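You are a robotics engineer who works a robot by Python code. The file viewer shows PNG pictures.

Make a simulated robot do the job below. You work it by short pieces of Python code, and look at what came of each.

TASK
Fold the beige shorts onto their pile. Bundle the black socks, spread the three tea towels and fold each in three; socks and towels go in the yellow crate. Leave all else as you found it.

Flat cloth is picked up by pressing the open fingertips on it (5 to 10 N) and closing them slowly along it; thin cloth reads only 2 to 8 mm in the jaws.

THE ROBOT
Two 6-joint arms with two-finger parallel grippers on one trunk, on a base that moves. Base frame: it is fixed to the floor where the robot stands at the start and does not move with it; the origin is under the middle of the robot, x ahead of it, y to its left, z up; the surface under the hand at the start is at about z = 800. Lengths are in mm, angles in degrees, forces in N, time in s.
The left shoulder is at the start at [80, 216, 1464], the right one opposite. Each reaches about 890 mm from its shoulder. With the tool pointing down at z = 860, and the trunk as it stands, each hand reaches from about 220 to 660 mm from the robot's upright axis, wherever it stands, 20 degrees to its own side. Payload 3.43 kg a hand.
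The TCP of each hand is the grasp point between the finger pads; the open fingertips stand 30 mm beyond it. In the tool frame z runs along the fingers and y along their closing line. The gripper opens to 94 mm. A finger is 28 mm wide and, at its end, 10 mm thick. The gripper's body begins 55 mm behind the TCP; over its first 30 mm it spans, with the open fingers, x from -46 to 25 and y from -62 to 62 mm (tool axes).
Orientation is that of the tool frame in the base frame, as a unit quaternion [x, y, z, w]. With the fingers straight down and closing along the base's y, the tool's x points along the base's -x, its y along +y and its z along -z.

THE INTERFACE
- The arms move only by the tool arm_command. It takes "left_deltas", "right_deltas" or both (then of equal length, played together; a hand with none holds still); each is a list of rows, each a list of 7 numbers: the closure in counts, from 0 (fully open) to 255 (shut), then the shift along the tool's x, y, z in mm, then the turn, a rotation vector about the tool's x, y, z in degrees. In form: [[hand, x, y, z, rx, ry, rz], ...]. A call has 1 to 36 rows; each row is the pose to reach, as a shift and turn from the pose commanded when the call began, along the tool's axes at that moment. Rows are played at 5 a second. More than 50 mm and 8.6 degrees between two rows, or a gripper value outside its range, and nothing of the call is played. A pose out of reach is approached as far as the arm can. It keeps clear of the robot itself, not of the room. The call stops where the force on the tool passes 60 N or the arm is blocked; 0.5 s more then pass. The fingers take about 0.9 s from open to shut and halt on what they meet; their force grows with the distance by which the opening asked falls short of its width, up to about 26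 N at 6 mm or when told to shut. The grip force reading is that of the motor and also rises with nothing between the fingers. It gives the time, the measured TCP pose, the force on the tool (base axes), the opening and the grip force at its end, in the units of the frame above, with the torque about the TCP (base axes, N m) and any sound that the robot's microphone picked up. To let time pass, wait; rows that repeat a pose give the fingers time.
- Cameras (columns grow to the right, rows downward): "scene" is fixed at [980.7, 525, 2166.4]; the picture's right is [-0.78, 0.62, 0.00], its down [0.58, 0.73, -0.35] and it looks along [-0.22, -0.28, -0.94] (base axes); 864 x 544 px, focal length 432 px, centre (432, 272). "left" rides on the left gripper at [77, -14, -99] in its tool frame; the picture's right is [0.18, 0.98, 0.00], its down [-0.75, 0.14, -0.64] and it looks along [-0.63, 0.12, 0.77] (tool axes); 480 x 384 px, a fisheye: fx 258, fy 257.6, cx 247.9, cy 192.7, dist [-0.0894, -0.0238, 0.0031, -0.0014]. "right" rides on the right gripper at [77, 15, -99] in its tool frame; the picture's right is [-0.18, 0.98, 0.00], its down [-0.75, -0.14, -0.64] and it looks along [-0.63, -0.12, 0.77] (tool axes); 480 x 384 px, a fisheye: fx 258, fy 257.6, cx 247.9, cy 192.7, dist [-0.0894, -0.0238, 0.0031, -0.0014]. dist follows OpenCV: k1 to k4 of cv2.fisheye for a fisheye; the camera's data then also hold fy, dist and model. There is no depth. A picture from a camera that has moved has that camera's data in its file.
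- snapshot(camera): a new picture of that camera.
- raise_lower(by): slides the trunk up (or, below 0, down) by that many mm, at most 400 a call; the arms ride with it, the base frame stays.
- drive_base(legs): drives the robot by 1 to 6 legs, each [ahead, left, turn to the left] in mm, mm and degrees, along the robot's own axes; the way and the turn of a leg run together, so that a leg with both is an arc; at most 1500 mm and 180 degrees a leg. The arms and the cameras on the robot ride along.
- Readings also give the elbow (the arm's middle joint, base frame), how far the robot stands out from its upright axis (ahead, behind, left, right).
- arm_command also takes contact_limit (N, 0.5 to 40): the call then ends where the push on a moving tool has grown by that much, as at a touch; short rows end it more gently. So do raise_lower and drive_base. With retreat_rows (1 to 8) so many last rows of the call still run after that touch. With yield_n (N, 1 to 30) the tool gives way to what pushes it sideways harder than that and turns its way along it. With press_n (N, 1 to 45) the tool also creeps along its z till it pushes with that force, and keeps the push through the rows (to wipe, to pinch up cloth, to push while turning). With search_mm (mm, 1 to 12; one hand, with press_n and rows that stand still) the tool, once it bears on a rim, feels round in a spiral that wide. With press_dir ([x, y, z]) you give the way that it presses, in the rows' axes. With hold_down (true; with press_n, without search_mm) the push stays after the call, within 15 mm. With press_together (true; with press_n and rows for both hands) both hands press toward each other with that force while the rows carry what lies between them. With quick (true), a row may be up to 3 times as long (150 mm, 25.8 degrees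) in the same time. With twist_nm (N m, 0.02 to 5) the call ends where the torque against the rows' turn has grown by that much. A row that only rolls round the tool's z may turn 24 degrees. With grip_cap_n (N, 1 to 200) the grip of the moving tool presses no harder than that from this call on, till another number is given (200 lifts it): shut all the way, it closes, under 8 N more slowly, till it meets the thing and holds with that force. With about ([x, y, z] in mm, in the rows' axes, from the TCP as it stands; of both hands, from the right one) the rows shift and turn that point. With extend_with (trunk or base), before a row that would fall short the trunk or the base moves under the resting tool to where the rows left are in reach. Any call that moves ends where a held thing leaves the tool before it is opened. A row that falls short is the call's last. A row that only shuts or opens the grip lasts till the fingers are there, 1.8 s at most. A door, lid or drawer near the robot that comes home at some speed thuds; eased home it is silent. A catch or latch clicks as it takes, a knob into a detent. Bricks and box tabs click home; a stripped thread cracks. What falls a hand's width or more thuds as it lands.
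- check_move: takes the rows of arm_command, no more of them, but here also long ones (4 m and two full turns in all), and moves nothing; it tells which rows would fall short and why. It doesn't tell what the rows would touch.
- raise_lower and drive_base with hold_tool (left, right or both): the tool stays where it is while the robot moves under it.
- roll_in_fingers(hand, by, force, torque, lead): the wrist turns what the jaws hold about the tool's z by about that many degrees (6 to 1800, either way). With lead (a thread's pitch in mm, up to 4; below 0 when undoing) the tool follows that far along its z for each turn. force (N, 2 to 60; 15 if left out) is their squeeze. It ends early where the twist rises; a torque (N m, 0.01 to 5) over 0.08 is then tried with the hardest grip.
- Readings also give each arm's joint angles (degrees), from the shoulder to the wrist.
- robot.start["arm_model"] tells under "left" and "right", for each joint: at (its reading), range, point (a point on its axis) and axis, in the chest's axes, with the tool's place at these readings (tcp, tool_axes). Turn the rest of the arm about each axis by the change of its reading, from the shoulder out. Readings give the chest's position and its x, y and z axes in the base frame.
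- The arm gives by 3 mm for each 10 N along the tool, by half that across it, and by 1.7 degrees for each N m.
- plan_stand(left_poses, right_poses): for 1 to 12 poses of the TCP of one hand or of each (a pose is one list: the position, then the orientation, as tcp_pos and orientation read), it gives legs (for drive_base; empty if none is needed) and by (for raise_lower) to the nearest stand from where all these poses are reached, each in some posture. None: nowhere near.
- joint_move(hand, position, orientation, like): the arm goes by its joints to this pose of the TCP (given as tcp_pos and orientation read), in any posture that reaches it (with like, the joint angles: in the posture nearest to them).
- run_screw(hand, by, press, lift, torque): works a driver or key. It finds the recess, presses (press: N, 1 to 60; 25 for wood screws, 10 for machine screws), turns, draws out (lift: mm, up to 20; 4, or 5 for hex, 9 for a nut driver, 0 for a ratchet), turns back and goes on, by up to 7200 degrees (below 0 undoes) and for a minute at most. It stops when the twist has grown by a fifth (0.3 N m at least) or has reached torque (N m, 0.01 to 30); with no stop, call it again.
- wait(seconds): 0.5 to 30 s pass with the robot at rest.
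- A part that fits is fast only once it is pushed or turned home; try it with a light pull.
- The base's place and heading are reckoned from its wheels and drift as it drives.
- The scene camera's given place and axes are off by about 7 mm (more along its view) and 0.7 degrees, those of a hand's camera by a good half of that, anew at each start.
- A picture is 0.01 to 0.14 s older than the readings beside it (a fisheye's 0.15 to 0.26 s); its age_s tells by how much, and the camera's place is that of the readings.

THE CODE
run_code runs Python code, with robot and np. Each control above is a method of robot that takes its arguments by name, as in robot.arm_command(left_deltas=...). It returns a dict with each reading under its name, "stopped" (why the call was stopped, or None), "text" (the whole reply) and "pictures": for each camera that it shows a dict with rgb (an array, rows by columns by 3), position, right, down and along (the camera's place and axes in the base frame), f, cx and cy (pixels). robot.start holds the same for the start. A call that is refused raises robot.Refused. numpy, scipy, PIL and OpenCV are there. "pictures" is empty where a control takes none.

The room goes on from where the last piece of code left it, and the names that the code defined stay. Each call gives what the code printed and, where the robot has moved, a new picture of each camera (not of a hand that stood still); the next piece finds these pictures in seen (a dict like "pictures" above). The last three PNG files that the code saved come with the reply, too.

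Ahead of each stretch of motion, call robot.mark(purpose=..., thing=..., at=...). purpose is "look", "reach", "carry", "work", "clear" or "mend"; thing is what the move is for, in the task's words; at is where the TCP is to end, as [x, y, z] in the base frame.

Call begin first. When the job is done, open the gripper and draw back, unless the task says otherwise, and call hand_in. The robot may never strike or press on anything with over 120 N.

Request:
begin()

```text
The code runs in /workdir/runs/start0.
clock: 0.0
left_tcp_pos: [579.8, 200.4, 1046.0]
left_orientation: [0.0, 1.0, 0.0, 0.0]
left_force: [0.0, 0.0, 0.0]
left_torque: [0.0, 0.0, 0.0]
left_finger_gap: 94.0
left_grasp_force: 0.0
left_joint angles: [-1.7, 26.5, 0.0, 87.6, 0.0, -114.0, 1.7]
left_elbow: [275.0, 210.0, 1156.0]
right_tcp_pos: [564.7, -296.6, 945.2]
right_orientation: [-0.001, 1.0, 0.0, 0.001]
right_force: [0.0, 0.0, 0.0]
right_torque: [0.0, 0.0, 0.0]
right_finger_gap: 94.0
right_grasp_force: 0.0
right_joint angles: [9.5, 22.2, 0.0, 75.9, 0.0, -98.0, -9.5]
right_elbow: [249.0, -244.0, 1142.0]
trunk travel left (down, up): [-795.0, 45.0]
robot x, y, heading: [0.2, -0.5, 0.1]
stands out: [630.0, 330.0, 300.0, 360.0]
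chest position: [0.4, 0.0, 1463.7]
chest axes: [[1.0, 0.0, -0.0003], [0.0, 1.0, 0.0], [0.0003, 0.0, 1.0]]
at 0 s; pictures: scene, right, left
```

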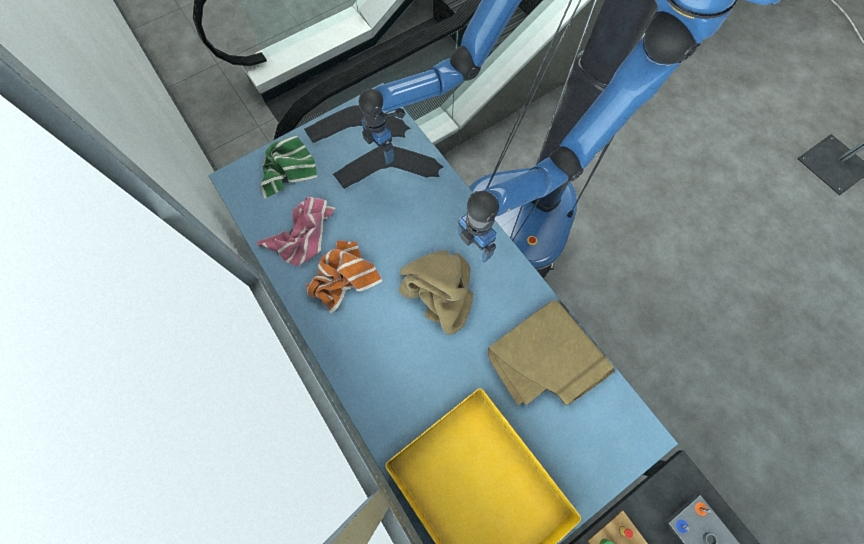

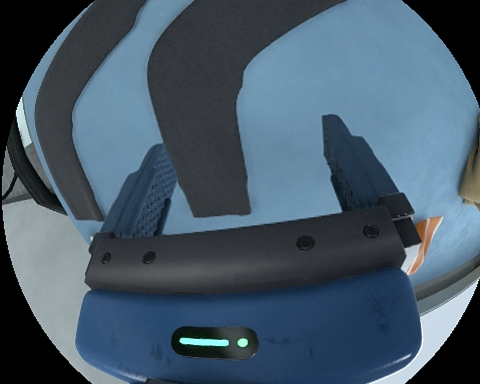

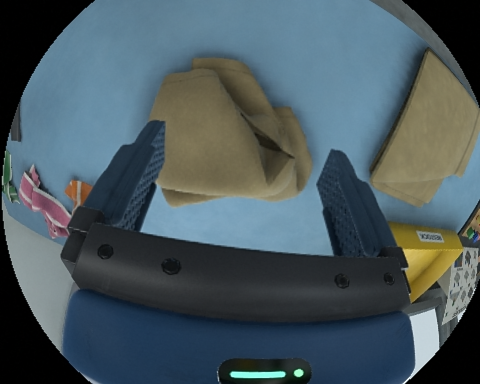

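```python
import numpy as np, cv2, os, json
from PIL import Image
from scipy.spatial.transform import Rotation as Rot
print(os.getcwd(), os.listdir('.'))
S=robot.start
print(S.keys())
for k,v in S['pictures'].items():
    print(k,{a:(b if a!='rgb' else b.shape) for a,b in v.items()})
print(S['arm_model'])
print(S['text'])
```

```text
/workdir/runs/start0 ['now.json', '.link', '.new', '.mark', '.shown', 'printed.txt', 'pics']
dict_keys(['stopped', 'text', 'clock', 'left_tcp_pos', 'left_orientation', 'left_force', 'left_torque', 'left_finger_gap', 'left_grasp_force', 'left_joint angles', 'left_elbow', 'right_tcp_pos', 'right_orientation', 'right_force', 'right_torque', 'right_finger_gap', 'right_grasp_force', 'right_joint angles', 'right_elbow', 'trunk travel left (down, up)', 'robot x, y, heading', 'stands out', 'chest position', 'chest axes', 'pictures', 'arm_model'])
scene {'position': array([ 980.7,  525. , 2166.4]), 'right': array([-0.7826,  0.6225,  0.    ]), 'down': array([ 0.5826,  0.7325, -0.352 ]), 'along': array([-0.2191, -0.2755, -0.936 ]), 'f': 432.5, 'cx': 432.0, 'cy': 272.0, 'age_s': 0.032, 'rgb': (544, 864, 3)}
right {'position': array([ 487.6, -281.9, 1044.8]), 'right': array([ 1.836e-01,  9.830e-01, -8.000e-04]), 'down': array([ 0.7531, -0.1401,  0.6429]), 'along': array([ 0.6318, -0.1187, -0.766 ]), 'f': 258.0, 'cx': 247.9, 'cy': 192.7, 'fy': 257.6, 'dist': array([-0.0894, -0.0238,  0.0031, -0.0014]), 'model': 'fisheye', 'age_s': 0.219, 'rgb': (384, 480, 3)}
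left {'position': array([ 502.9,  185.8, 1144.4]), 'right': array([-1.827e-01,  9.831e-01, -5.000e-04]), 'down': array([0.7537, 0.1404, 0.642 ]), 'along': array([ 0.6314,  0.1169, -0.7667]), 'f': 258.0, 'cx': 247.9, 'cy': 192.7, 'fy': 257.6, 'dist': array([-0.0894, -0.0238,  0.0031, -0.0014]), 'model': 'fisheye', 'age_s': 0.255, 'rgb': (384, 480, 3)}
{'left': {'at': [-1.75, 26.46, 0.0, 87.56, -0.02, -113.97, 1.7], 'range': [[-107.0, 107.0], [-66.0, 124.0], [0.0, 0.0], [2.0, 147.0], [-164.0, 164.0], [-115.0, 115.0], [-172.0, 172.0]], 'point': [[79.6, 215.7, 102.1], [79.6, 215.7, 0.2], [128.0, 214.2, -97.1], [274.2, 209.7, -307.7], [382.0, 206.4, -300.1], [579.2, 200.4, -212.2], [579.2, 200.4, -282.2]], 'axis': [[-0.0003, 0.0, 1.0], [-0.0305, -0.9995, 0.0], [0.0, 0.0, 0.0], [-0.0305, -0.9995, 0.0], [-0.9129, 0.0279, -0.4072], [-0.0304, -0.9995, -0.0003], [-0.001, -0.0003, 1.0]], 'slides': [False, False, False, False, False, False, False], 'tcp': [579.4, 200.5, -417.2], 'tool_axes': [[-1.0, 0.0006, -0.001], [0.0006, 1.0, 0.0003], [0.001, 0.0003, -1.0]]}, 'right': {'at': [9.48, 22.21, 0.0, 75.9, 0.0, -98.02, -9.54], 'range': [[-107.0, 107.0], [-66.0, 124.0], [0.0, 0.0], [2.0, 147.0], [-164.0, 164.0], [-115.0, 115.0], [-172.0, 172.0]], 'point': [[79.6, -215.6, 102.1], [79.6, -215.6, 0.2], [120.2, -222.4, -100.4], [248.6, -243.8, -321.3], [353.0, -261.3, -343.5], [563.9, -296.5, -313.0], [564.0, -296.5, -383.0]], 'axis': [[0.0003, 0.0, -1.0], [-0.1647, -0.9863, 0.0], [0.0, 0.0, 0.0], [-0.1647, -0.9863, 0.0], [0.9764, -0.1631, 0.1414], [-0.1647, -0.9863, 0.0001], [0.0018, -0.0004, -1.0]], 'slides': [False, False, False, False, False, False, False], 'tcp': [564.2, -296.5, -518.0], 'tool_axes': [[-1.0, -0.0011, -0.0018], [-0.0011, 1.0, -0.0004], [0.0018, -0.0004, -1.0]]}}
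clock: 0.0
left_tcp_pos: [579.8, 200.4, 1046.0]
left_orientation: [0.0, 1.0, 0.0, 0.0]
left_force: [0.0, 0.0, 0.0]
left_torque: [0.0, 0.0, 0.0]
left_finger_gap: 94.0
left_grasp_force: 0.0
left_joint angles: [-1.7, 26.5, 0.0, 87.6, 0.0, -114.0, 1.7]
left_elbow: [275.0, 210.0, 1156.0]
right_tcp_pos: [564.7, -296.6, 945.2]
right_orientation: [-0.001, 1.0, 0.0, 0.001]
right_force: [0.0, 0.0, 0.0]
right_torque: [0.0, 0.0, 0.0]
right_finger_gap: 94.0
right_grasp_force: 0.0
right_joint angles: [9.5, 22.2, 0.0, 75.9, 0.0, -98.0, -9.5]
right_elbow: [249.0, -244.0, 1142.0]
trunk travel left (down, up): [-795.0, 45.0]
robot x, y, heading: [0.2, -0.5, 0.1]
stands out: [630.0, 330.0, 300.0, 360.0]
chest position: [0.4, 0.0, 1463.7]
chest axes: [[1.0, 0.0, -0.0003], [0.0, 1.0, 0.0], [0.0003, 0.0, 1.0]]
at 0 s; pictures: none, as the robot has not moved
```

```python
def proj(cam,P):
    P=np.asarray(P,float); d=P-np.array(cam['position'])
    x=d@np.array(cam['right']); y=d@np.array(cam['down']); z=d@np.array(cam['along'])
    if cam.get('model')=='fisheye':
        r=np.hypot(x,y); th=np.arctan2(r,z); k=cam['dist']
        td=th*(1+k[0]*th**2+k[1]*th**4+k[2]*th**6+k[3]*th**8)
        s=td/np.maximum(r,1e-9)
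        u=cam['cx']+cam['f']*x*s; v=cam['cy']+cam['fy']*y*s
        bad=th>1.35
        u=np.where(bad,-1e4,u); v=np.where(bad,-1e4,v)
        return np.stack([u,v],-1)
    return np.stack([cam['cx']+cam['f']*x/z,cam['cy']+cam['f']*y/z],-1)
def ray(cam,u,v):
    if cam.get('model')=='fisheye':
        a=(u-cam['cx'])/cam['f']; b=(v-cam['cy'])/cam['fy']; td=np.hypot(a,b); k=cam['dist']; th=td
        for i in range(30):
            f=th*(1+k[0]*th**2+k[1]*th**4+k[2]*th**6+k[3]*th**8)-td
            df=1+3*k[0]*th**2+5*k[1]*th**4+7*k[2]*th**6+9*k[3]*th**8
            th-=f/df
        s=np.sin(th)/max(td,1e-9)
        d=a*s*np.array(cam['right'])+b*s*np.array(cam['down'])+np.cos(th)*np.array(cam['along'])
    else:
        d=(u-cam['cx'])/cam['f']*np.array(cam['right'])+(v-cam['cy'])/cam['f']*np.array(cam['down'])+np.array(cam['along'])
    return d/np.linalg.norm(d)
def unproj(cam,u,v,z=800):
    d=ray(cam,u,v); p=np.array(cam['position']); return p+d*(z-p[2])/d[2]
def tri(*obs):
    A=np.zeros((3,3)); b=np.zeros(3)
    for cam,u,v in obs:
        d=ray(cam,u,v); M=np.eye(3)-np.outer(d,d); A+=M; b+=M@np.array(cam['position'])
    P=np.linalg.solve(A,b)
    return P,[np.linalg.norm(np.cross(P-np.array(c['position']),ray(c,u,v))) for c,u,v in obs]
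def top(cam,x0,x1,y0,y1,z=800,s=1.0,grid=50,name=None,gamma=1.0,pts=None):
    # picture: up = +x, left = +y
    H=int((x1-x0)*s); W=int((y1-y0)*s)
    X=x1-(np.arange(H)+.5)/s; Y=y1-(np.arange(W)+.5)/s
    XX,YY=np.meshgrid(X,Y,indexing='ij')
    uv=proj(cam,np.stack([XX,YY,np.full_like(XX,z)],-1)).astype(np.float32)
    im=cv2.remap(np.ascontiguousarray(cam['rgb']),uv[...,0]-0.0,uv[...,1]-0.0,cv2.INTER_CUBIC)
    if gamma!=1: im=(255*(im/255.)**gamma).astype(np.uint8)
    if grid:
        ov=im.copy()
        for x in range(int(np.ceil(x0/grid))*grid,int(x1)+1,grid):
            r=int((x1-x)*s); cv2.line(ov,(0,r),(W,r),(255,255,255),1)
        for y in range(int(np.ceil(y0/grid))*grid,int(y1)+1,grid):
            c=int((y1-y)*s); cv2.line(ov,(c,0),(c,H),(255,255,255),1)
        im=cv2.addWeighted(im,0.78,ov,0.22,0)
        st=grid if grid*s>=45 else grid*2
        for x in range(int(np.ceil(x0/st))*st,int(x1)+1,st):
            cv2.putText(im,str(x),(2,int((x1-x)*s)+4),0,0.42,(255,0,0),1,cv2.LINE_AA)
        for y in range(int(np.ceil(y0/st))*st,int(y1)+1,st):
            cv2.putText(im,str(y),(int((y1-y)*s)-14,12),0,0.42,(255,0,0),1,cv2.LINE_AA)
    if pts is not None:
        for p in pts: cv2.circle(im,(int((y1-p[1])*s),int((x1-p[0])*s)),4,(255,0,0),1,cv2.LINE_AA)
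    if name: Image.fromarray(im).save(name)
    return im
def crop(cam,u0,v0,u1,v1,s=4,name='crop.png',gamma=1.0):
    im=cv2.resize(np.ascontiguousarray(cam['rgb'][v0:v1,u0:u1]),None,fx=s,fy=s,interpolation=cv2.INTER_CUBIC)
    if gamma!=1: im=(255*(im/255.)**gamma).astype(np.uint8)
    Image.fromarray(im).save(name); return im
sc0=S['pictures']['scene']
top(sc0,150,1250,-900,1100,s=0.8,grid=100,name='top.png')
crop(sc0,230,80,520,350,4,'c1.png')
crop(sc0,370,230,760,544,3,'c2.png')
```

```text
at 0 s; pictures: top.png, c1.png, c2.png
```

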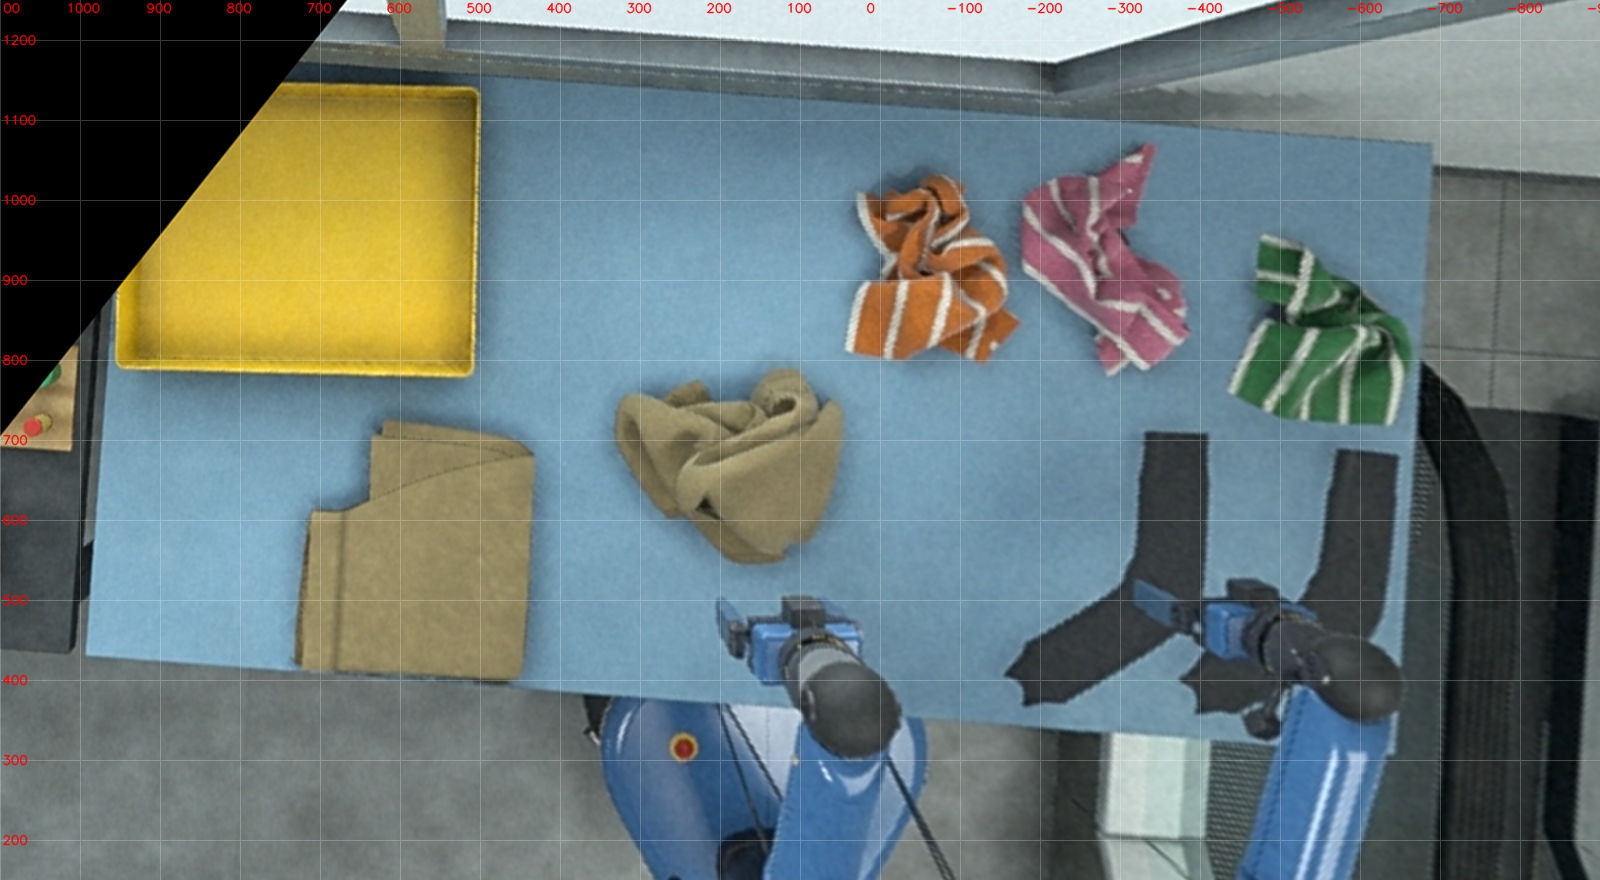

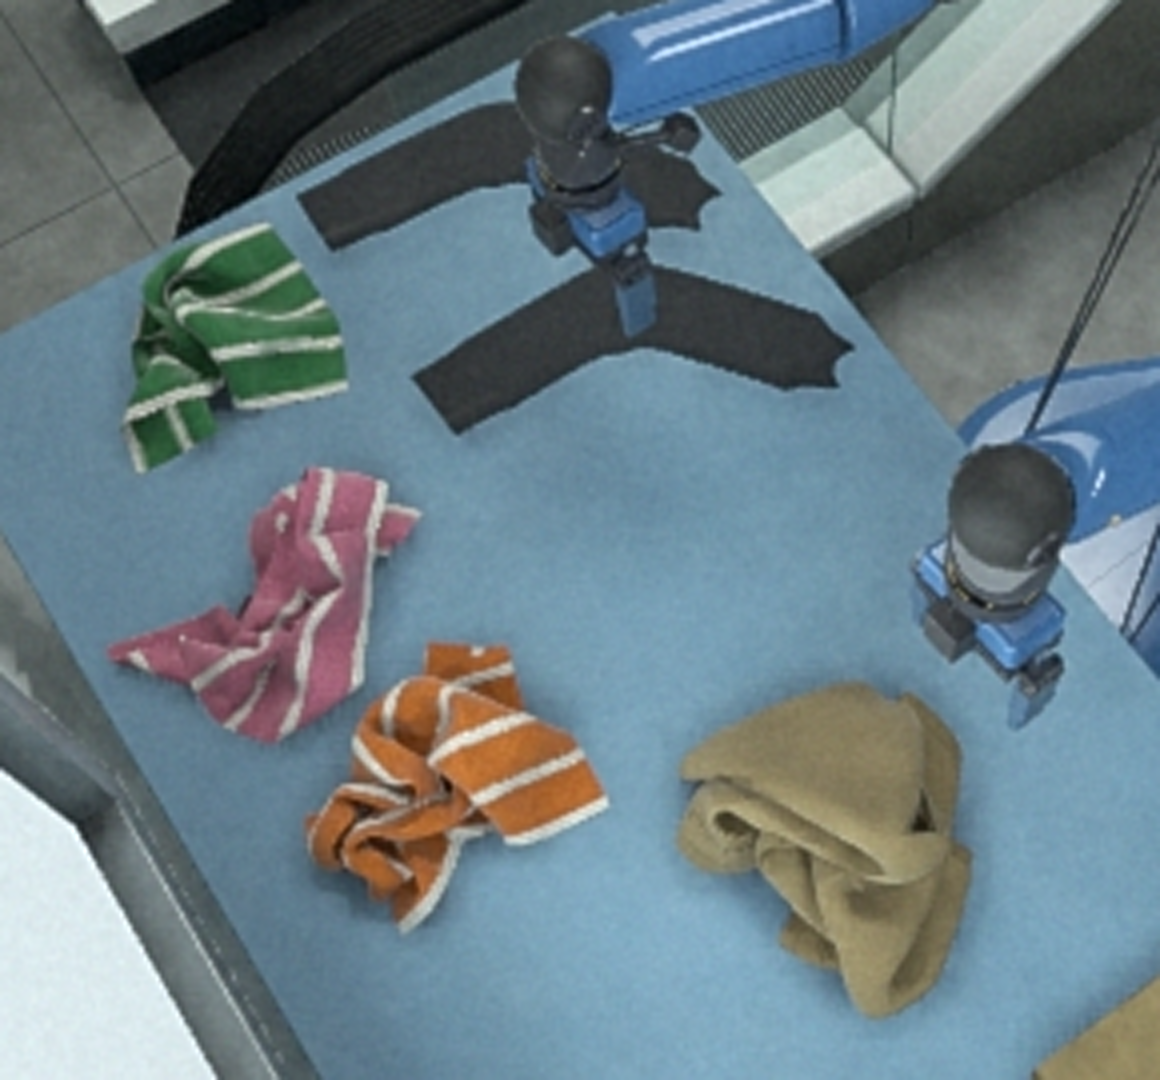

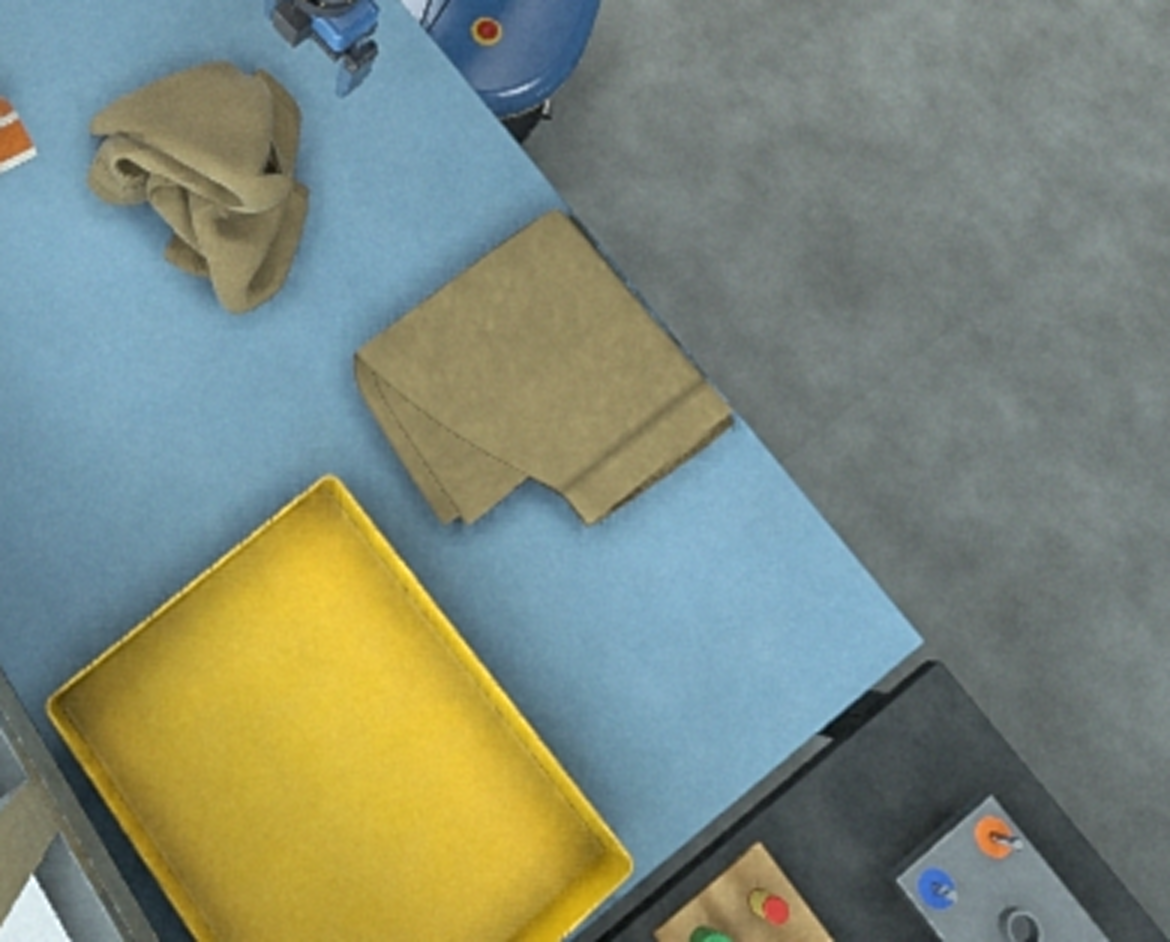

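```python
import time, datetime
def snap(c,n=1):
    acc=None
    for i in range(n):
        r=robot.snapshot(camera=c); p=r['pictures'][c]
        acc=p['rgb'].astype(float) if acc is None else acc+p['rgb']
    p=dict(p); p['rgb']=(acc/n).round().astype(np.uint8); p['clock']=r.get('clock'); return p
t=time.time()
sc=snap('scene',6); lc=snap('left',4); rc=snap('right',4)
print(time.time()-t, sc['clock'], lc['clock'])
crop(lc,120,30,340,230,5,'c1.png',gamma=0.8)
crop(sc,250,125,390,320,6,'c2.png',gamma=0.8)
top(sc,500,820,0,380,z=825,s=3,grid=50,name='top.png',gamma=0.9)
```

```text
5.058920621871948 None None
at 0 s; pictures: c1.png, c2.png, top.png
```

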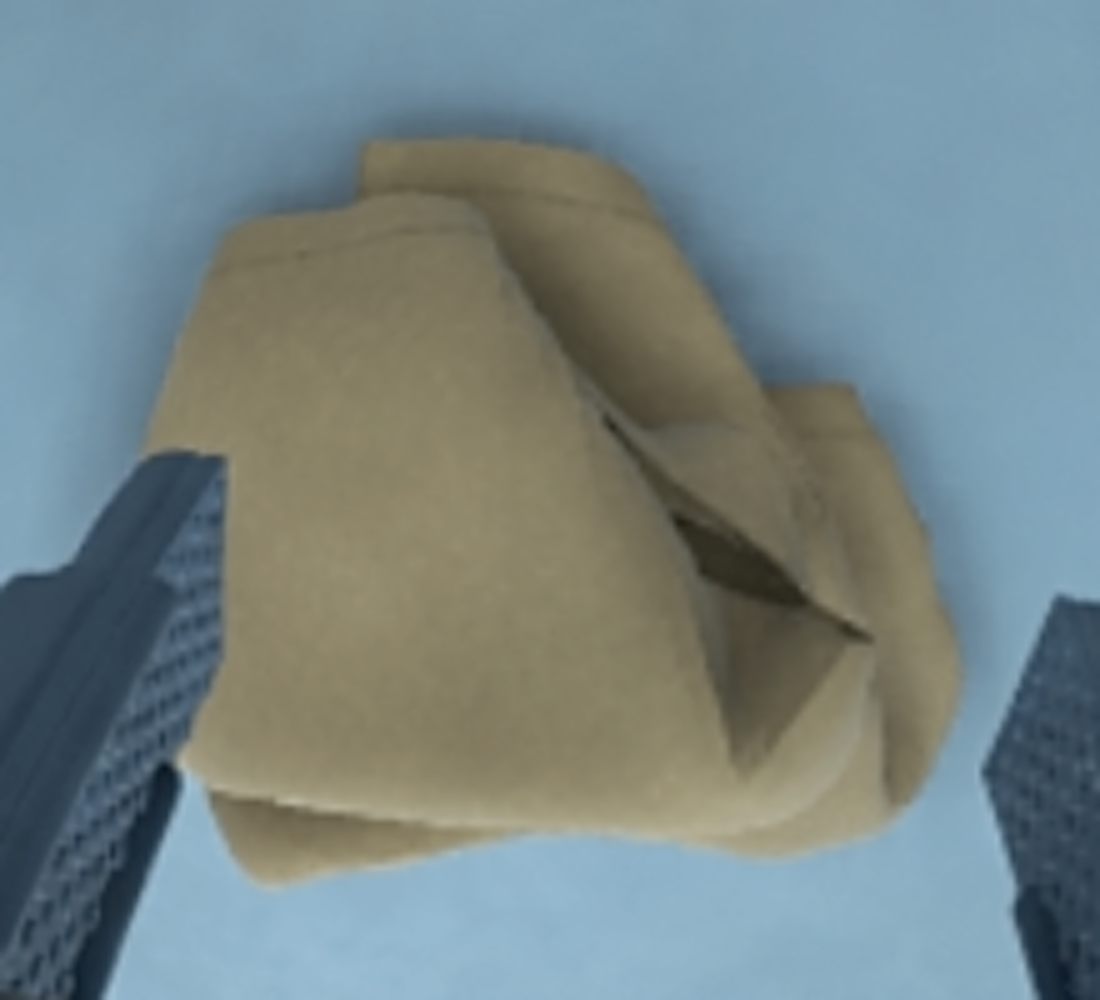

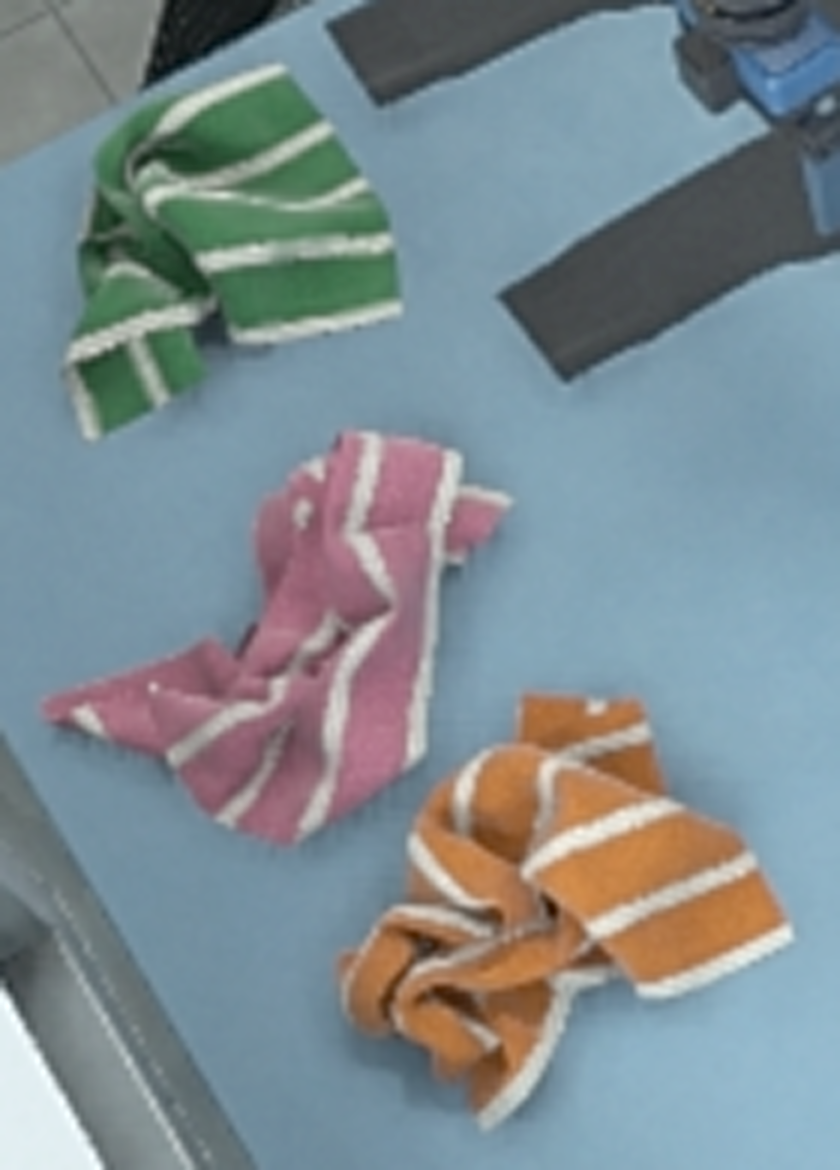

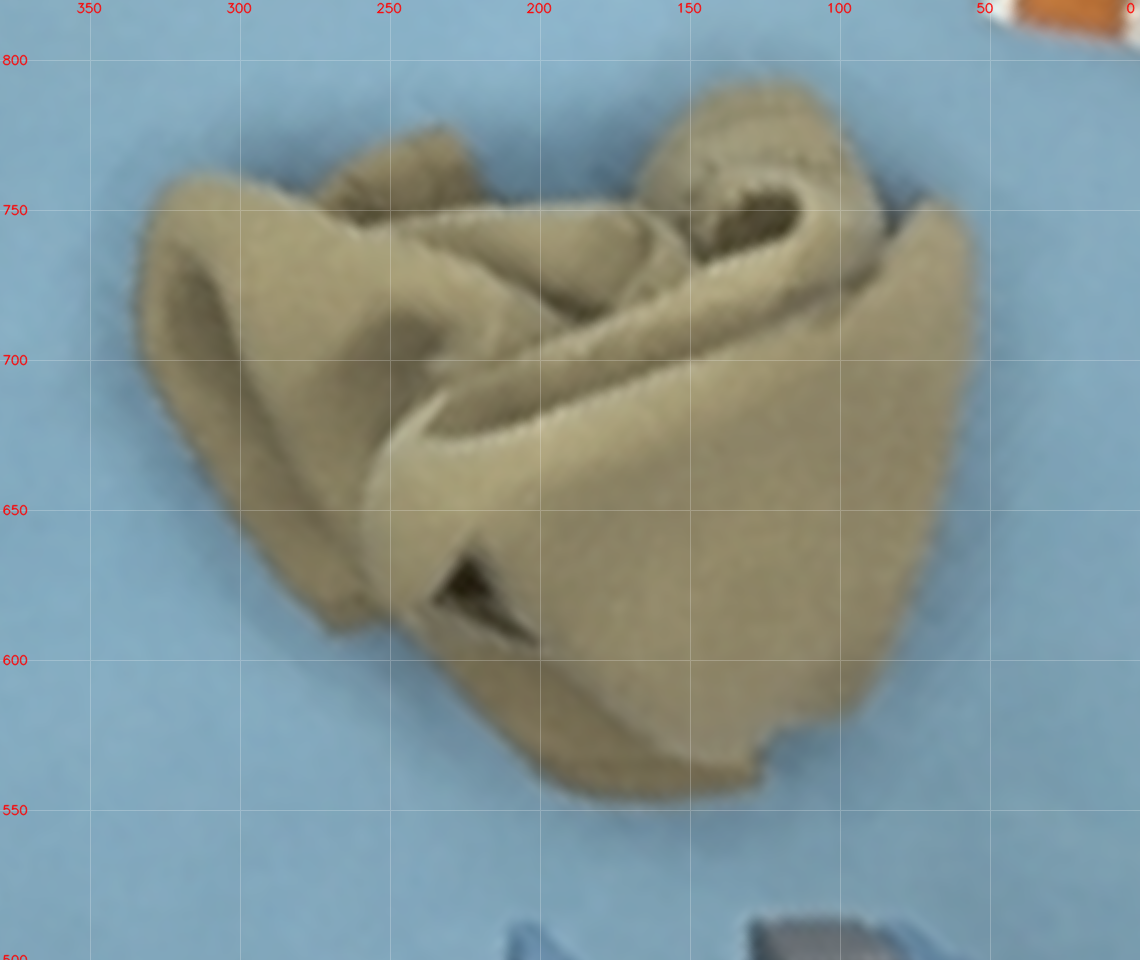

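```python
def sp(x,y,z,cam=None):
    cam=cam or sc; u,v=proj(cam,[x,y,z]); return (cam,u,v)
def cp(cam,u0,v0,s,x,y): return (cam,u0+(x+.5)/s-.5,v0+(y+.5)/s-.5)
for n,(a,b) in dict(A=((370,143),(558,125)),B=((855,385),(610,268)),C=((870,637),(620,237)),D=((232,232),(582,95)),E=((180,762),(752,62)),F=((745,775),(640,220)),G=((480,205),(566,150))).items():
    P,e=tri(cp(lc,120,30,5,*a),sp(*b,825)); print(n,P.round(),np.round(e,1))
# sock corners for table height
crop(rc,20,0,380,260,3,'c1.png',gamma=0.7)
top(sc,300,780,-700,-120,z=800,s=2,name='top.png',gamma=0.7)
crop(lc,340,30,480,320,4,'c2.png',gamma=0.8)
```

```text
A [561. 129. 835.] [0.8 0.8]
B [610. 266. 820.] [1.8 1.8]
C [640. 258. 908.] [3.9 3.9]
D [586.  99. 839.] [1. 1.]
E [756.  78. 846.] [8.6 8.6]
F [667. 241. 926.] [2.2 2.2]
G [572. 158. 848.] [2. 2.]
at 0 s; pictures: c1.png, top.png, c2.png
```

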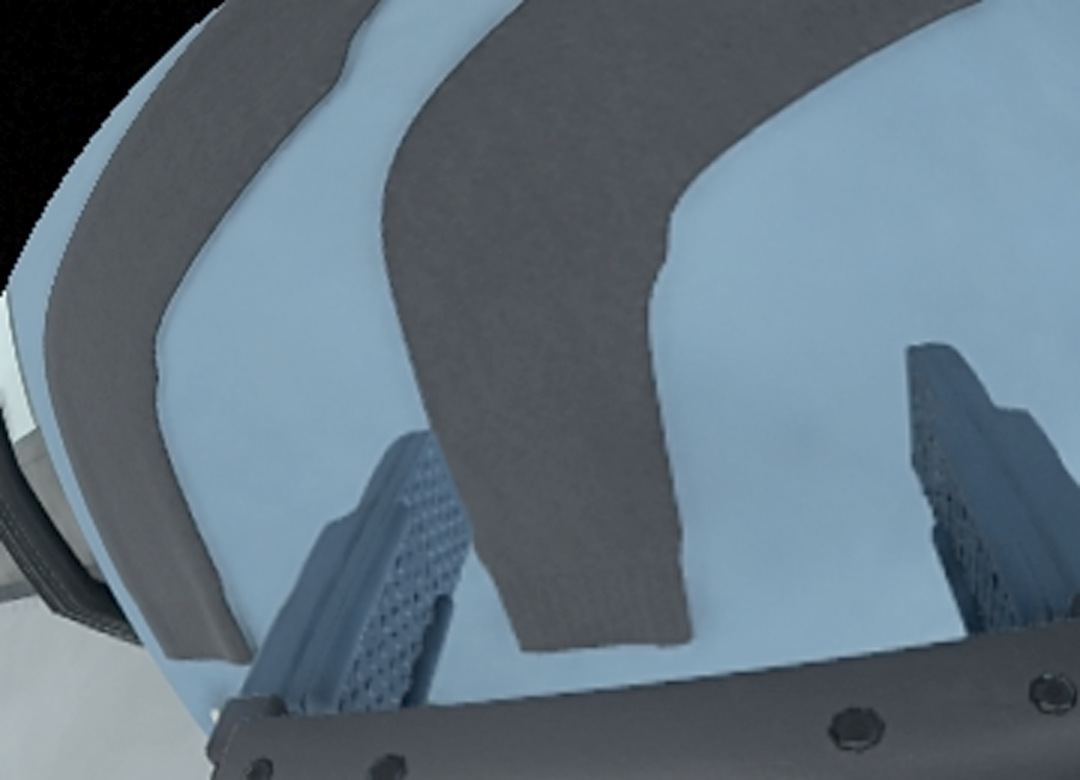

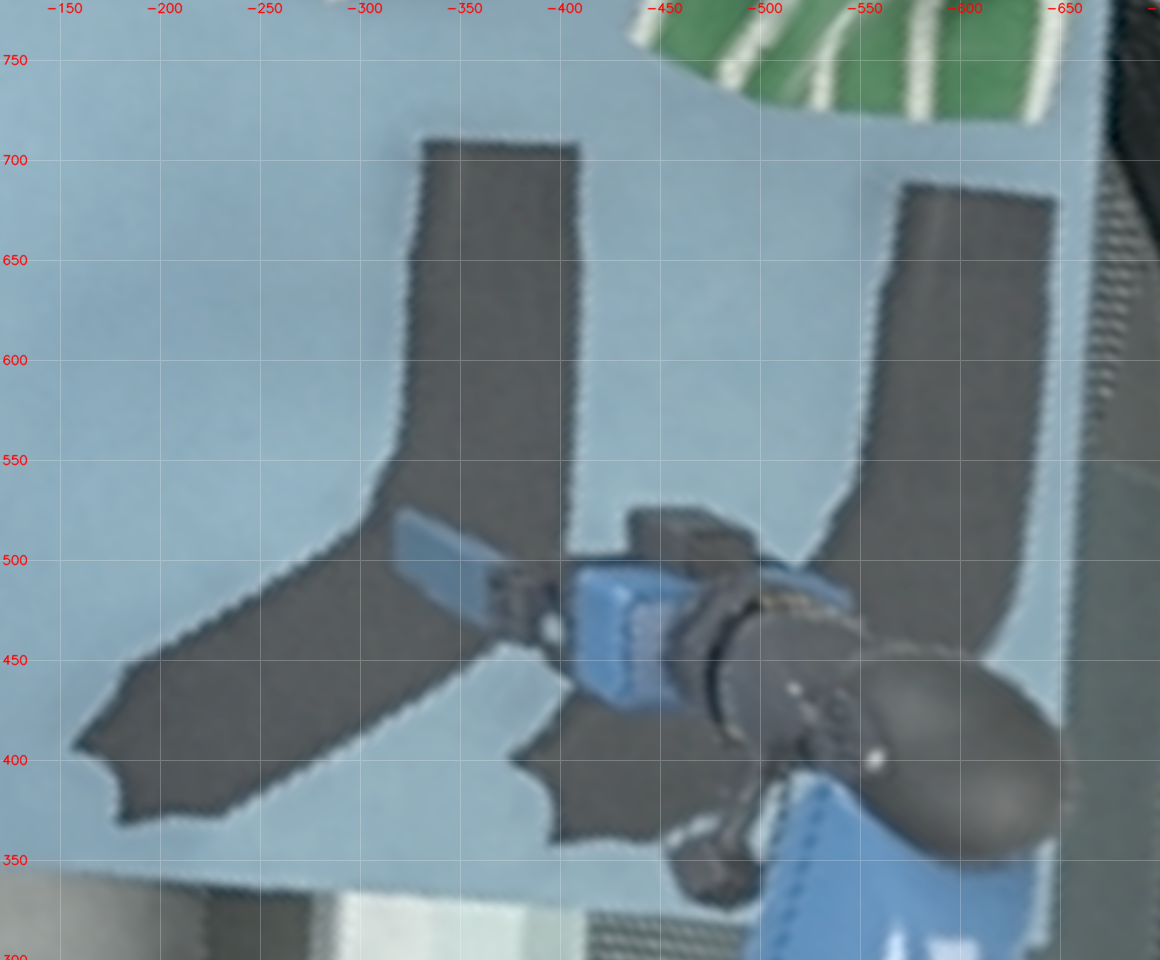

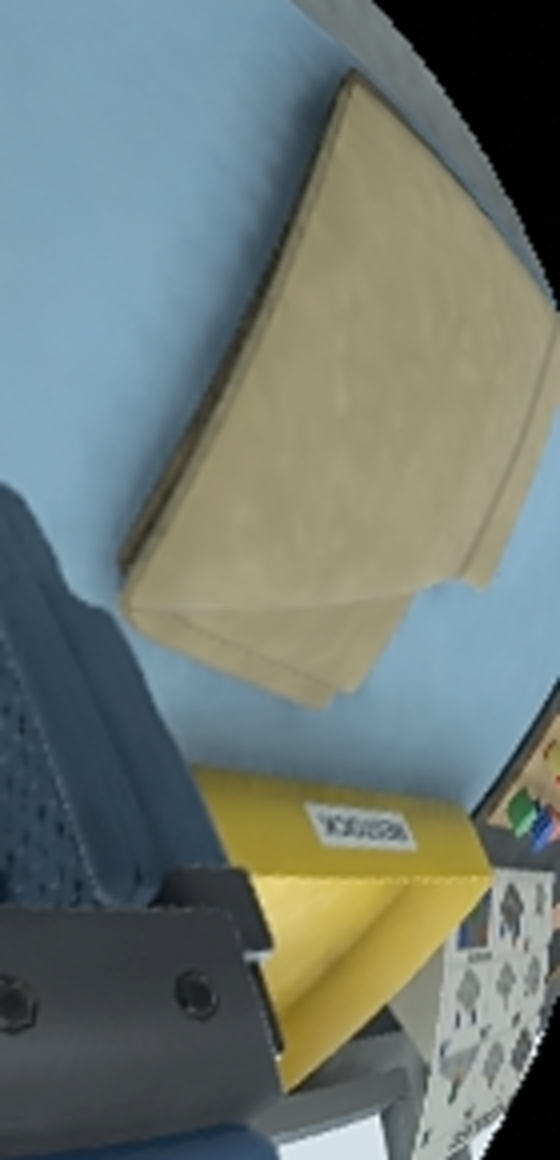

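```python
for n,(a,b) in dict(c1=((523,650),(708,-409)),c2=((690,640),(711,-331)),c3=((166,658),(681,-648)),c4=((250,663),(689,-571))).items():
    P,e=tri(cp(rc,20,0,3,*a),sp(*b,800)); print(n,P.round(),np.round(e,1), unproj(*cp(rc,20,0,3,*a),800).round())
top(sc,360,860,380,1000,z=820,s=2,name='top.png',gamma=1.1)
top(lc,360,860,380,1000,z=820,s=2,name='top2.png',gamma=1.1)
```

```text
c1 [ 710. -399.  810.] [2.8 2.8] [ 718. -401.  800.]
c2 [ 713. -323.  812.] [0.7 0.7] [ 725. -324.  800.]
c3 [ 687. -631.  810.] [6.8 6.8] [ 693. -634.  800.]
c4 [ 694. -554.  814.] [4.6 4.6] [ 705. -563.  800.]
at 0 s; pictures: top.png, top2.png
```

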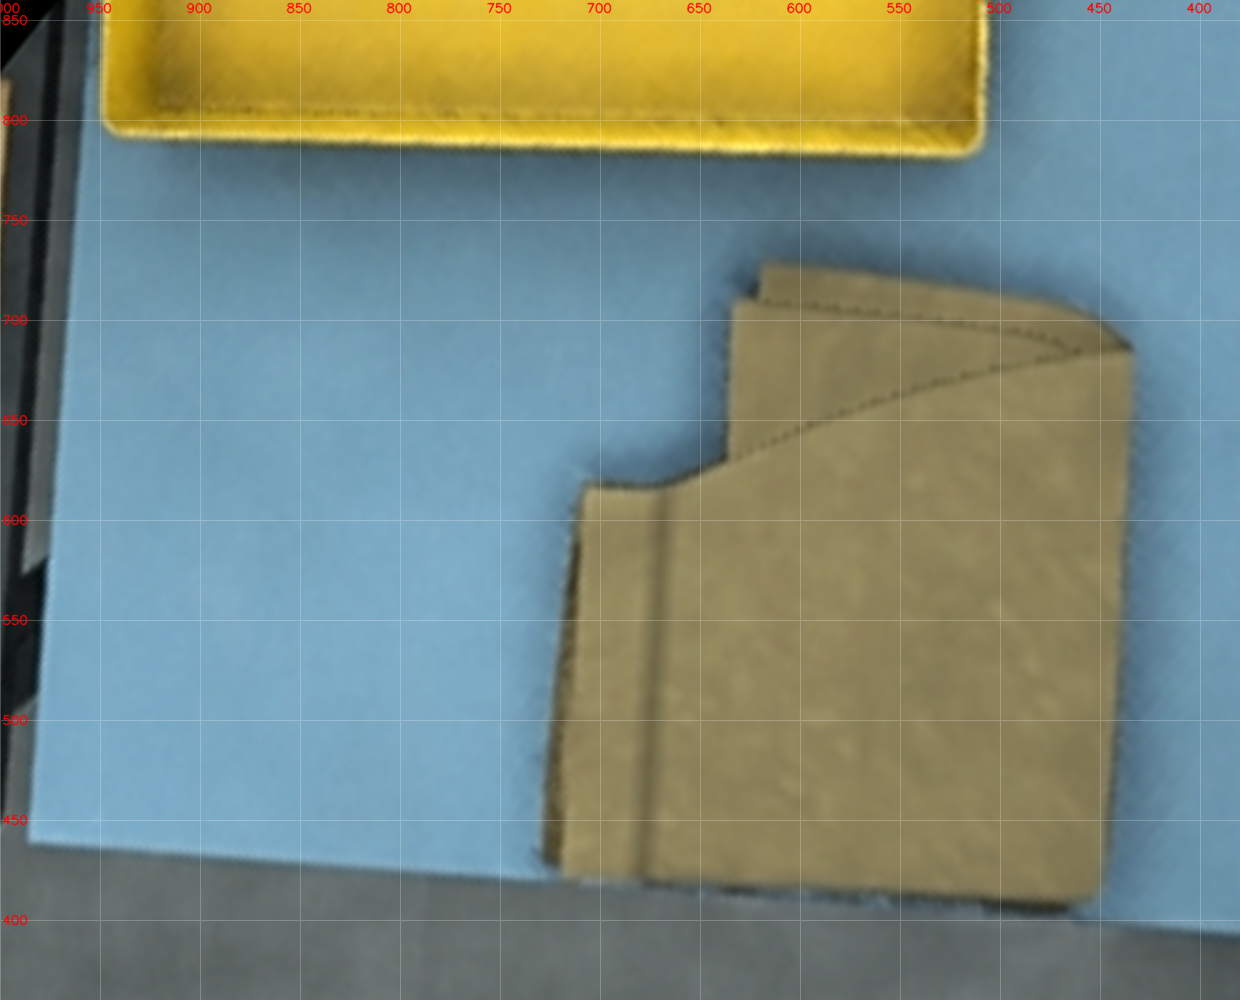

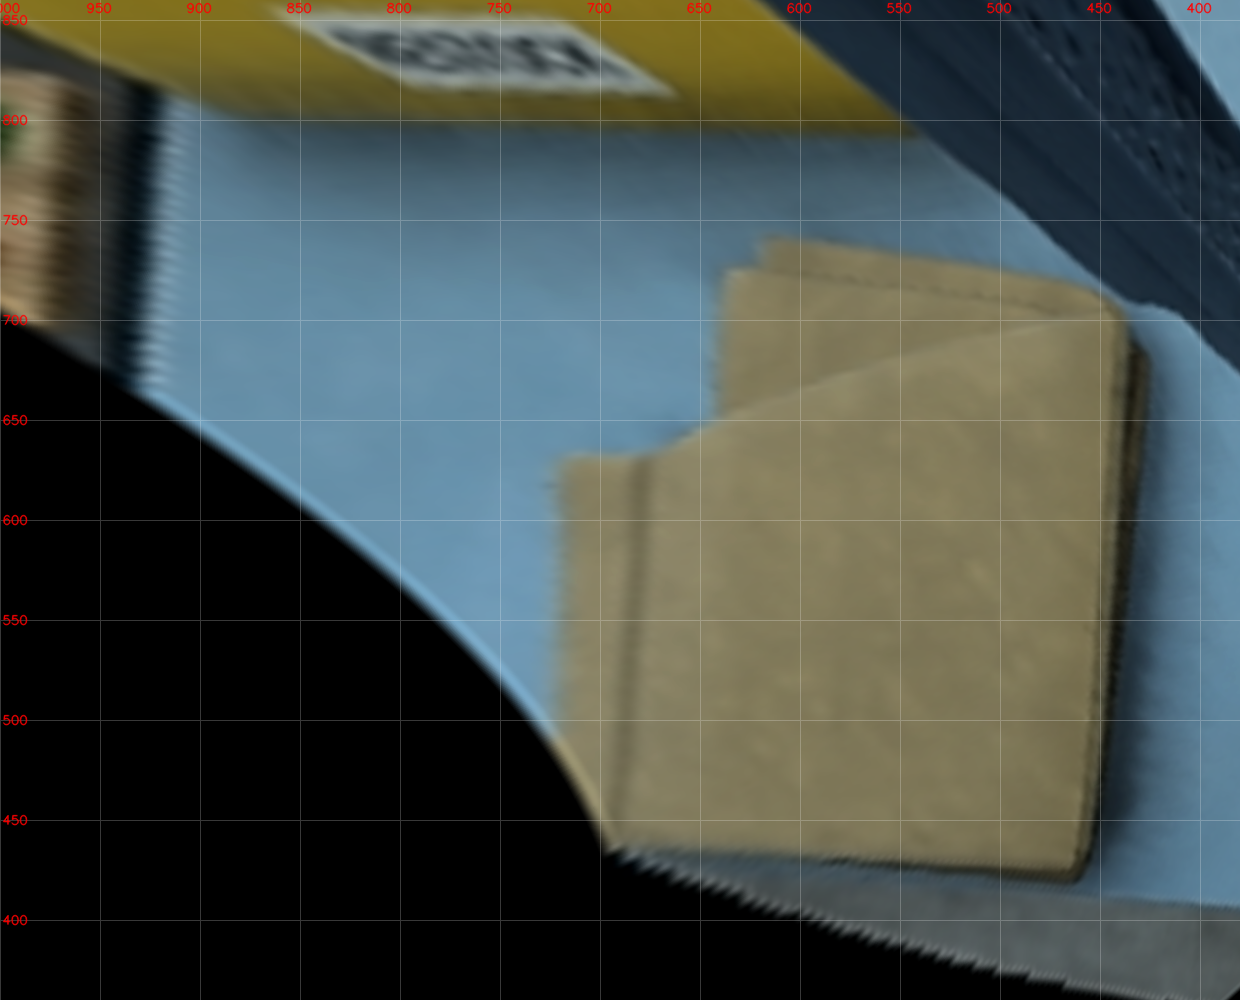

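```python
from scipy.spatial.transform import Slerp
R0=np.array([[-1,0,0],[0,1,0],[0,0,-1.]])
def Rz(a): return Rot.from_euler('z',a,degrees=True).as_matrix()
def ori(yaw=0,tilt=0,tdir=None):
    # yaw: turn of the default down pose about z; tilt: fingertips lean toward heading tdir (default = yaw)
    if tdir is None: tdir=yaw
    d=np.array([np.cos(np.radians(tdir)),np.sin(np.radians(tdir)),0])
    ax=np.cross([0,0,-1.],d)
    return Rot.from_rotvec(ax*np.radians(tilt)).as_matrix()@Rz(yaw)@R0
AM=S['arm_model']
def fk(h,q,full=False):
    m=AM[h]; R=np.eye(3); t=np.zeros(3); pts=[]
    for i in range(7):
        p=np.array(m['point'][i]); pts.append(R@p+t)
        a=np.array(m['axis'][i])
        if np.linalg.norm(a)<.5: continue
        Ri=Rot.from_rotvec(a/np.linalg.norm(a)*np.radians(q[i]-m['at'][i])).as_matrix()
        t=t+R@(p-Ri@p); R=R@Ri
    P=R@np.array(m['tcp'])+t; RR=R@np.array(m['tool_axes']).T
    return (P,RR,pts) if full else (P,RR)
L1=364.3; L2=319.8; A1=5.85; A2=-6.63
def ik(h,P,R,chest=None,hd=None):
    # returns joint sets, margin
    if chest is None: chest=np.array(ST['chest position'])
    if hd is None: hd=ST['robot x, y, heading'][2]
    Rb=Rz(hd); P=Rb.T@(np.array(P,float)-chest); R=Rb.T@R
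    sg=1 if h=='left' else -1
    w=P-205*R[:,2]-np.array([79.6,215.7*sg,0])
    yaw=np.degrees(np.arctan2(w[1],w[0])); r=np.hypot(w[0],w[1]); D=np.hypot(r,w[2])
    c=(D*D-L1*L1-L2*L2)/(2*L1*L2); short=max(0,D-(L1+L2)); c=np.clip(c,-1,1)
    e=np.degrees(np.arccos(c))
    a=np.degrees(np.arctan2(r,-w[2])-np.arctan2(L2*np.sin(np.radians(e)),L1+L2*np.cos(np.radians(e))))
    q2=a-A1; q4=(a+e-A2)-q2
    s=np.radians(q2+q4); f=Rz(yaw)@np.array([np.sin(s),0,-np.cos(s)]); yv=Rz(yaw)@np.array([0,1.,0]); xv=np.cross(yv,f)
    F=np.stack([xv,yv,f],1); M=F.T@R
    e3=Rot.from_matrix(M).as_euler('ZYZ',degrees=True)
    return dict(q1=round(yaw*sg),q2=round(q2),q4=round(q4),roll=round(-e3[0]),pitch=round(-e3[1]),spin=round(-e3[2]),D=round(D),ok=bool(D<680 and abs(yaw)<105 and q4<146 and e3[1]<114 and -65<q2<123 and abs(e3[2])<171 and abs(e3[0])<163))
ST=S
def cur(h):
    return np.array(ST[h+'_tcp_pos'],float), Rot.from_quat(ST[h+'_orientation']).as_matrix()
for h in ('left','right'):
    print(ik(h,*cur(h)),ST[h+'_joint angles'])
for dz in (45,0,-100,-150,-200,-250,-300):
    out=[]
    for z,tl in ((828,0),(828,20),(1000,0),(1000,20),(1200,0),(1200,30),(1350,45)):
        xs=[x for x in range(200,1000,10) if ik('left',[x,216,z],ori(0,tl),chest=np.array([0,0,1464.+dz]),hd=0)['ok']]
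        out.append((z,tl,(min(xs),max(xs)) if xs else None))
    print(dz,out)
top(sc,-450,550,-500,500,z=250,s=1,grid=100,name='top.png')
```

```text
{'q1': -2, 'q2': 27, 'q4': 87, 'roll': 0, 'pitch': -114, 'spin': 2, 'D': 544, 'ok': True} [-1.7, 26.5, 0.0, 87.6, 0.0, -114.0, 1.7]
{'q1': 10, 'q2': 22, 'q4': 76, 'roll': 0, 'pitch': -98, 'spin': 10, 'D': 582, 'ok': True} [9.5, 22.2, 0.0, 75.9, 0.0, -98.0, -9.5]
45 [(828, 0, (200, 560)), (828, 20, (200, 620)), (1000, 0, (200, 680)), (1000, 20, (200, 750)), (1200, 0, (690, 750)), (1200, 30, (430, 840)), (1350, 45, (590, 900))]
0 [(828, 0, (200, 600)), (828, 20, (200, 660)), (1000, 0, (200, 700)), (1000, 20, (200, 770)), (1200, 0, (720, 750)), (1200, 30, (570, 850)), (1350, 45, (640, 900))]
-100 [(828, 0, (200, 670)), (828, 20, (200, 730)), (1000, 0, (650, 740)), (1000, 20, (370, 800)), (1200, 0, (750, 750)), (1200, 30, (690, 860)), (1350, 45, (710, 890))]
-150 [(828, 0, (200, 690)), (828, 20, (200, 760)), (1000, 0, (690, 750)), (1000, 20, (590, 810)), (1200, 0, (750, 750)), (1200, 30, (720, 850)), (1350, 45, (730, 880))]
-200 [(828, 0, (550, 710)), (828, 20, (280, 780)), (1000, 0, (720, 750)), (1000, 20, (660, 820)), (1200, 0, None), (1200, 30, (750, 850)), (1350, 45, (740, 860))]
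-250 [(828, 0, (630, 730)), (828, 20, (350, 800)), (1000, 0, (740, 750)), (1000, 20, (700, 820)), (1200, 0, None), (1200, 30, (760, 840)), (1350, 45, (740, 840))]
-300 [(828, 0, (680, 740)), (828, 20, (550, 810)), (1000, 0, (750, 750)), (1000, 20, (730, 820)), (1200, 0, None), (1200, 30, (770, 820)), (1350, 45, (740, 810))]
at 0 s; pictures: top.png
```

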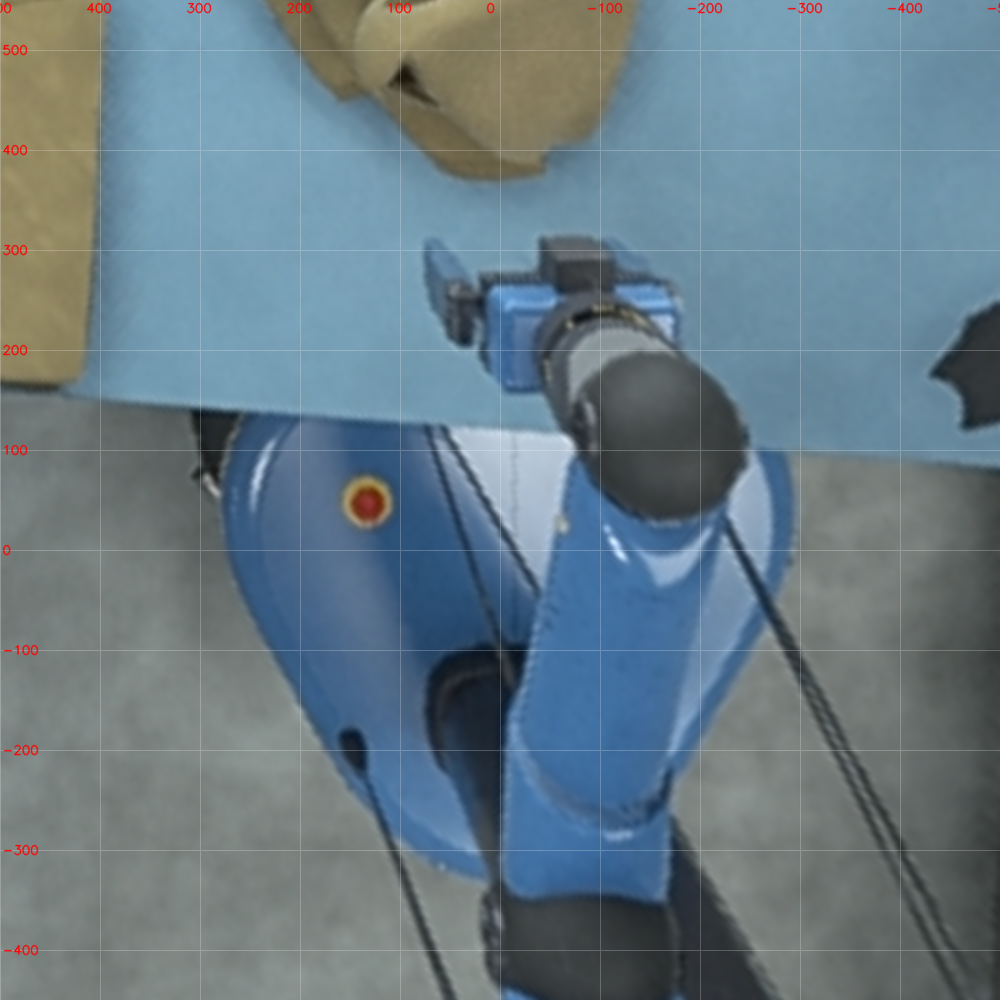

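```python
def snapf(c,n):
    acc=0
    for i in range(n):
        p=robot.snapshot(camera=c)['pictures'][c]; acc=acc+p['rgb'].astype(np.float32)
    p=dict(p); p['rgb']=acc/n; return p
def enh(im,lo=2,hi=99.5,sharp=0.8,sig=6):
    g=im.astype(np.float32); b=cv2.GaussianBlur(g,(0,0),sig); g=g+sharp*(g-b)
    a,b=np.percentile(g,[lo,hi]); return np.clip((g-a)/(b-a)*255,0,255).astype(np.uint8)
scf=snapf('scene',16)
im=cv2.resize(scf['rgb'][243:340,392:482],None,fx=12,fy=12,interpolation=cv2.INTER_LANCZOS4)
Image.fromarray(enh(im[...,0],0.3,99.8,1.0,14)).save('c1.png')
lcf=snapf('left',8)
im=cv2.resize(lcf['rgb'][45:215,140:325],None,fx=6,fy=6,interpolation=cv2.INTER_LANCZOS4)
Image.fromarray(enh(im[...,0],0.3,99.8,1.5,12)).save('c2.png')
```

```text
at 0 s; pictures: c1.png, c2.png
```

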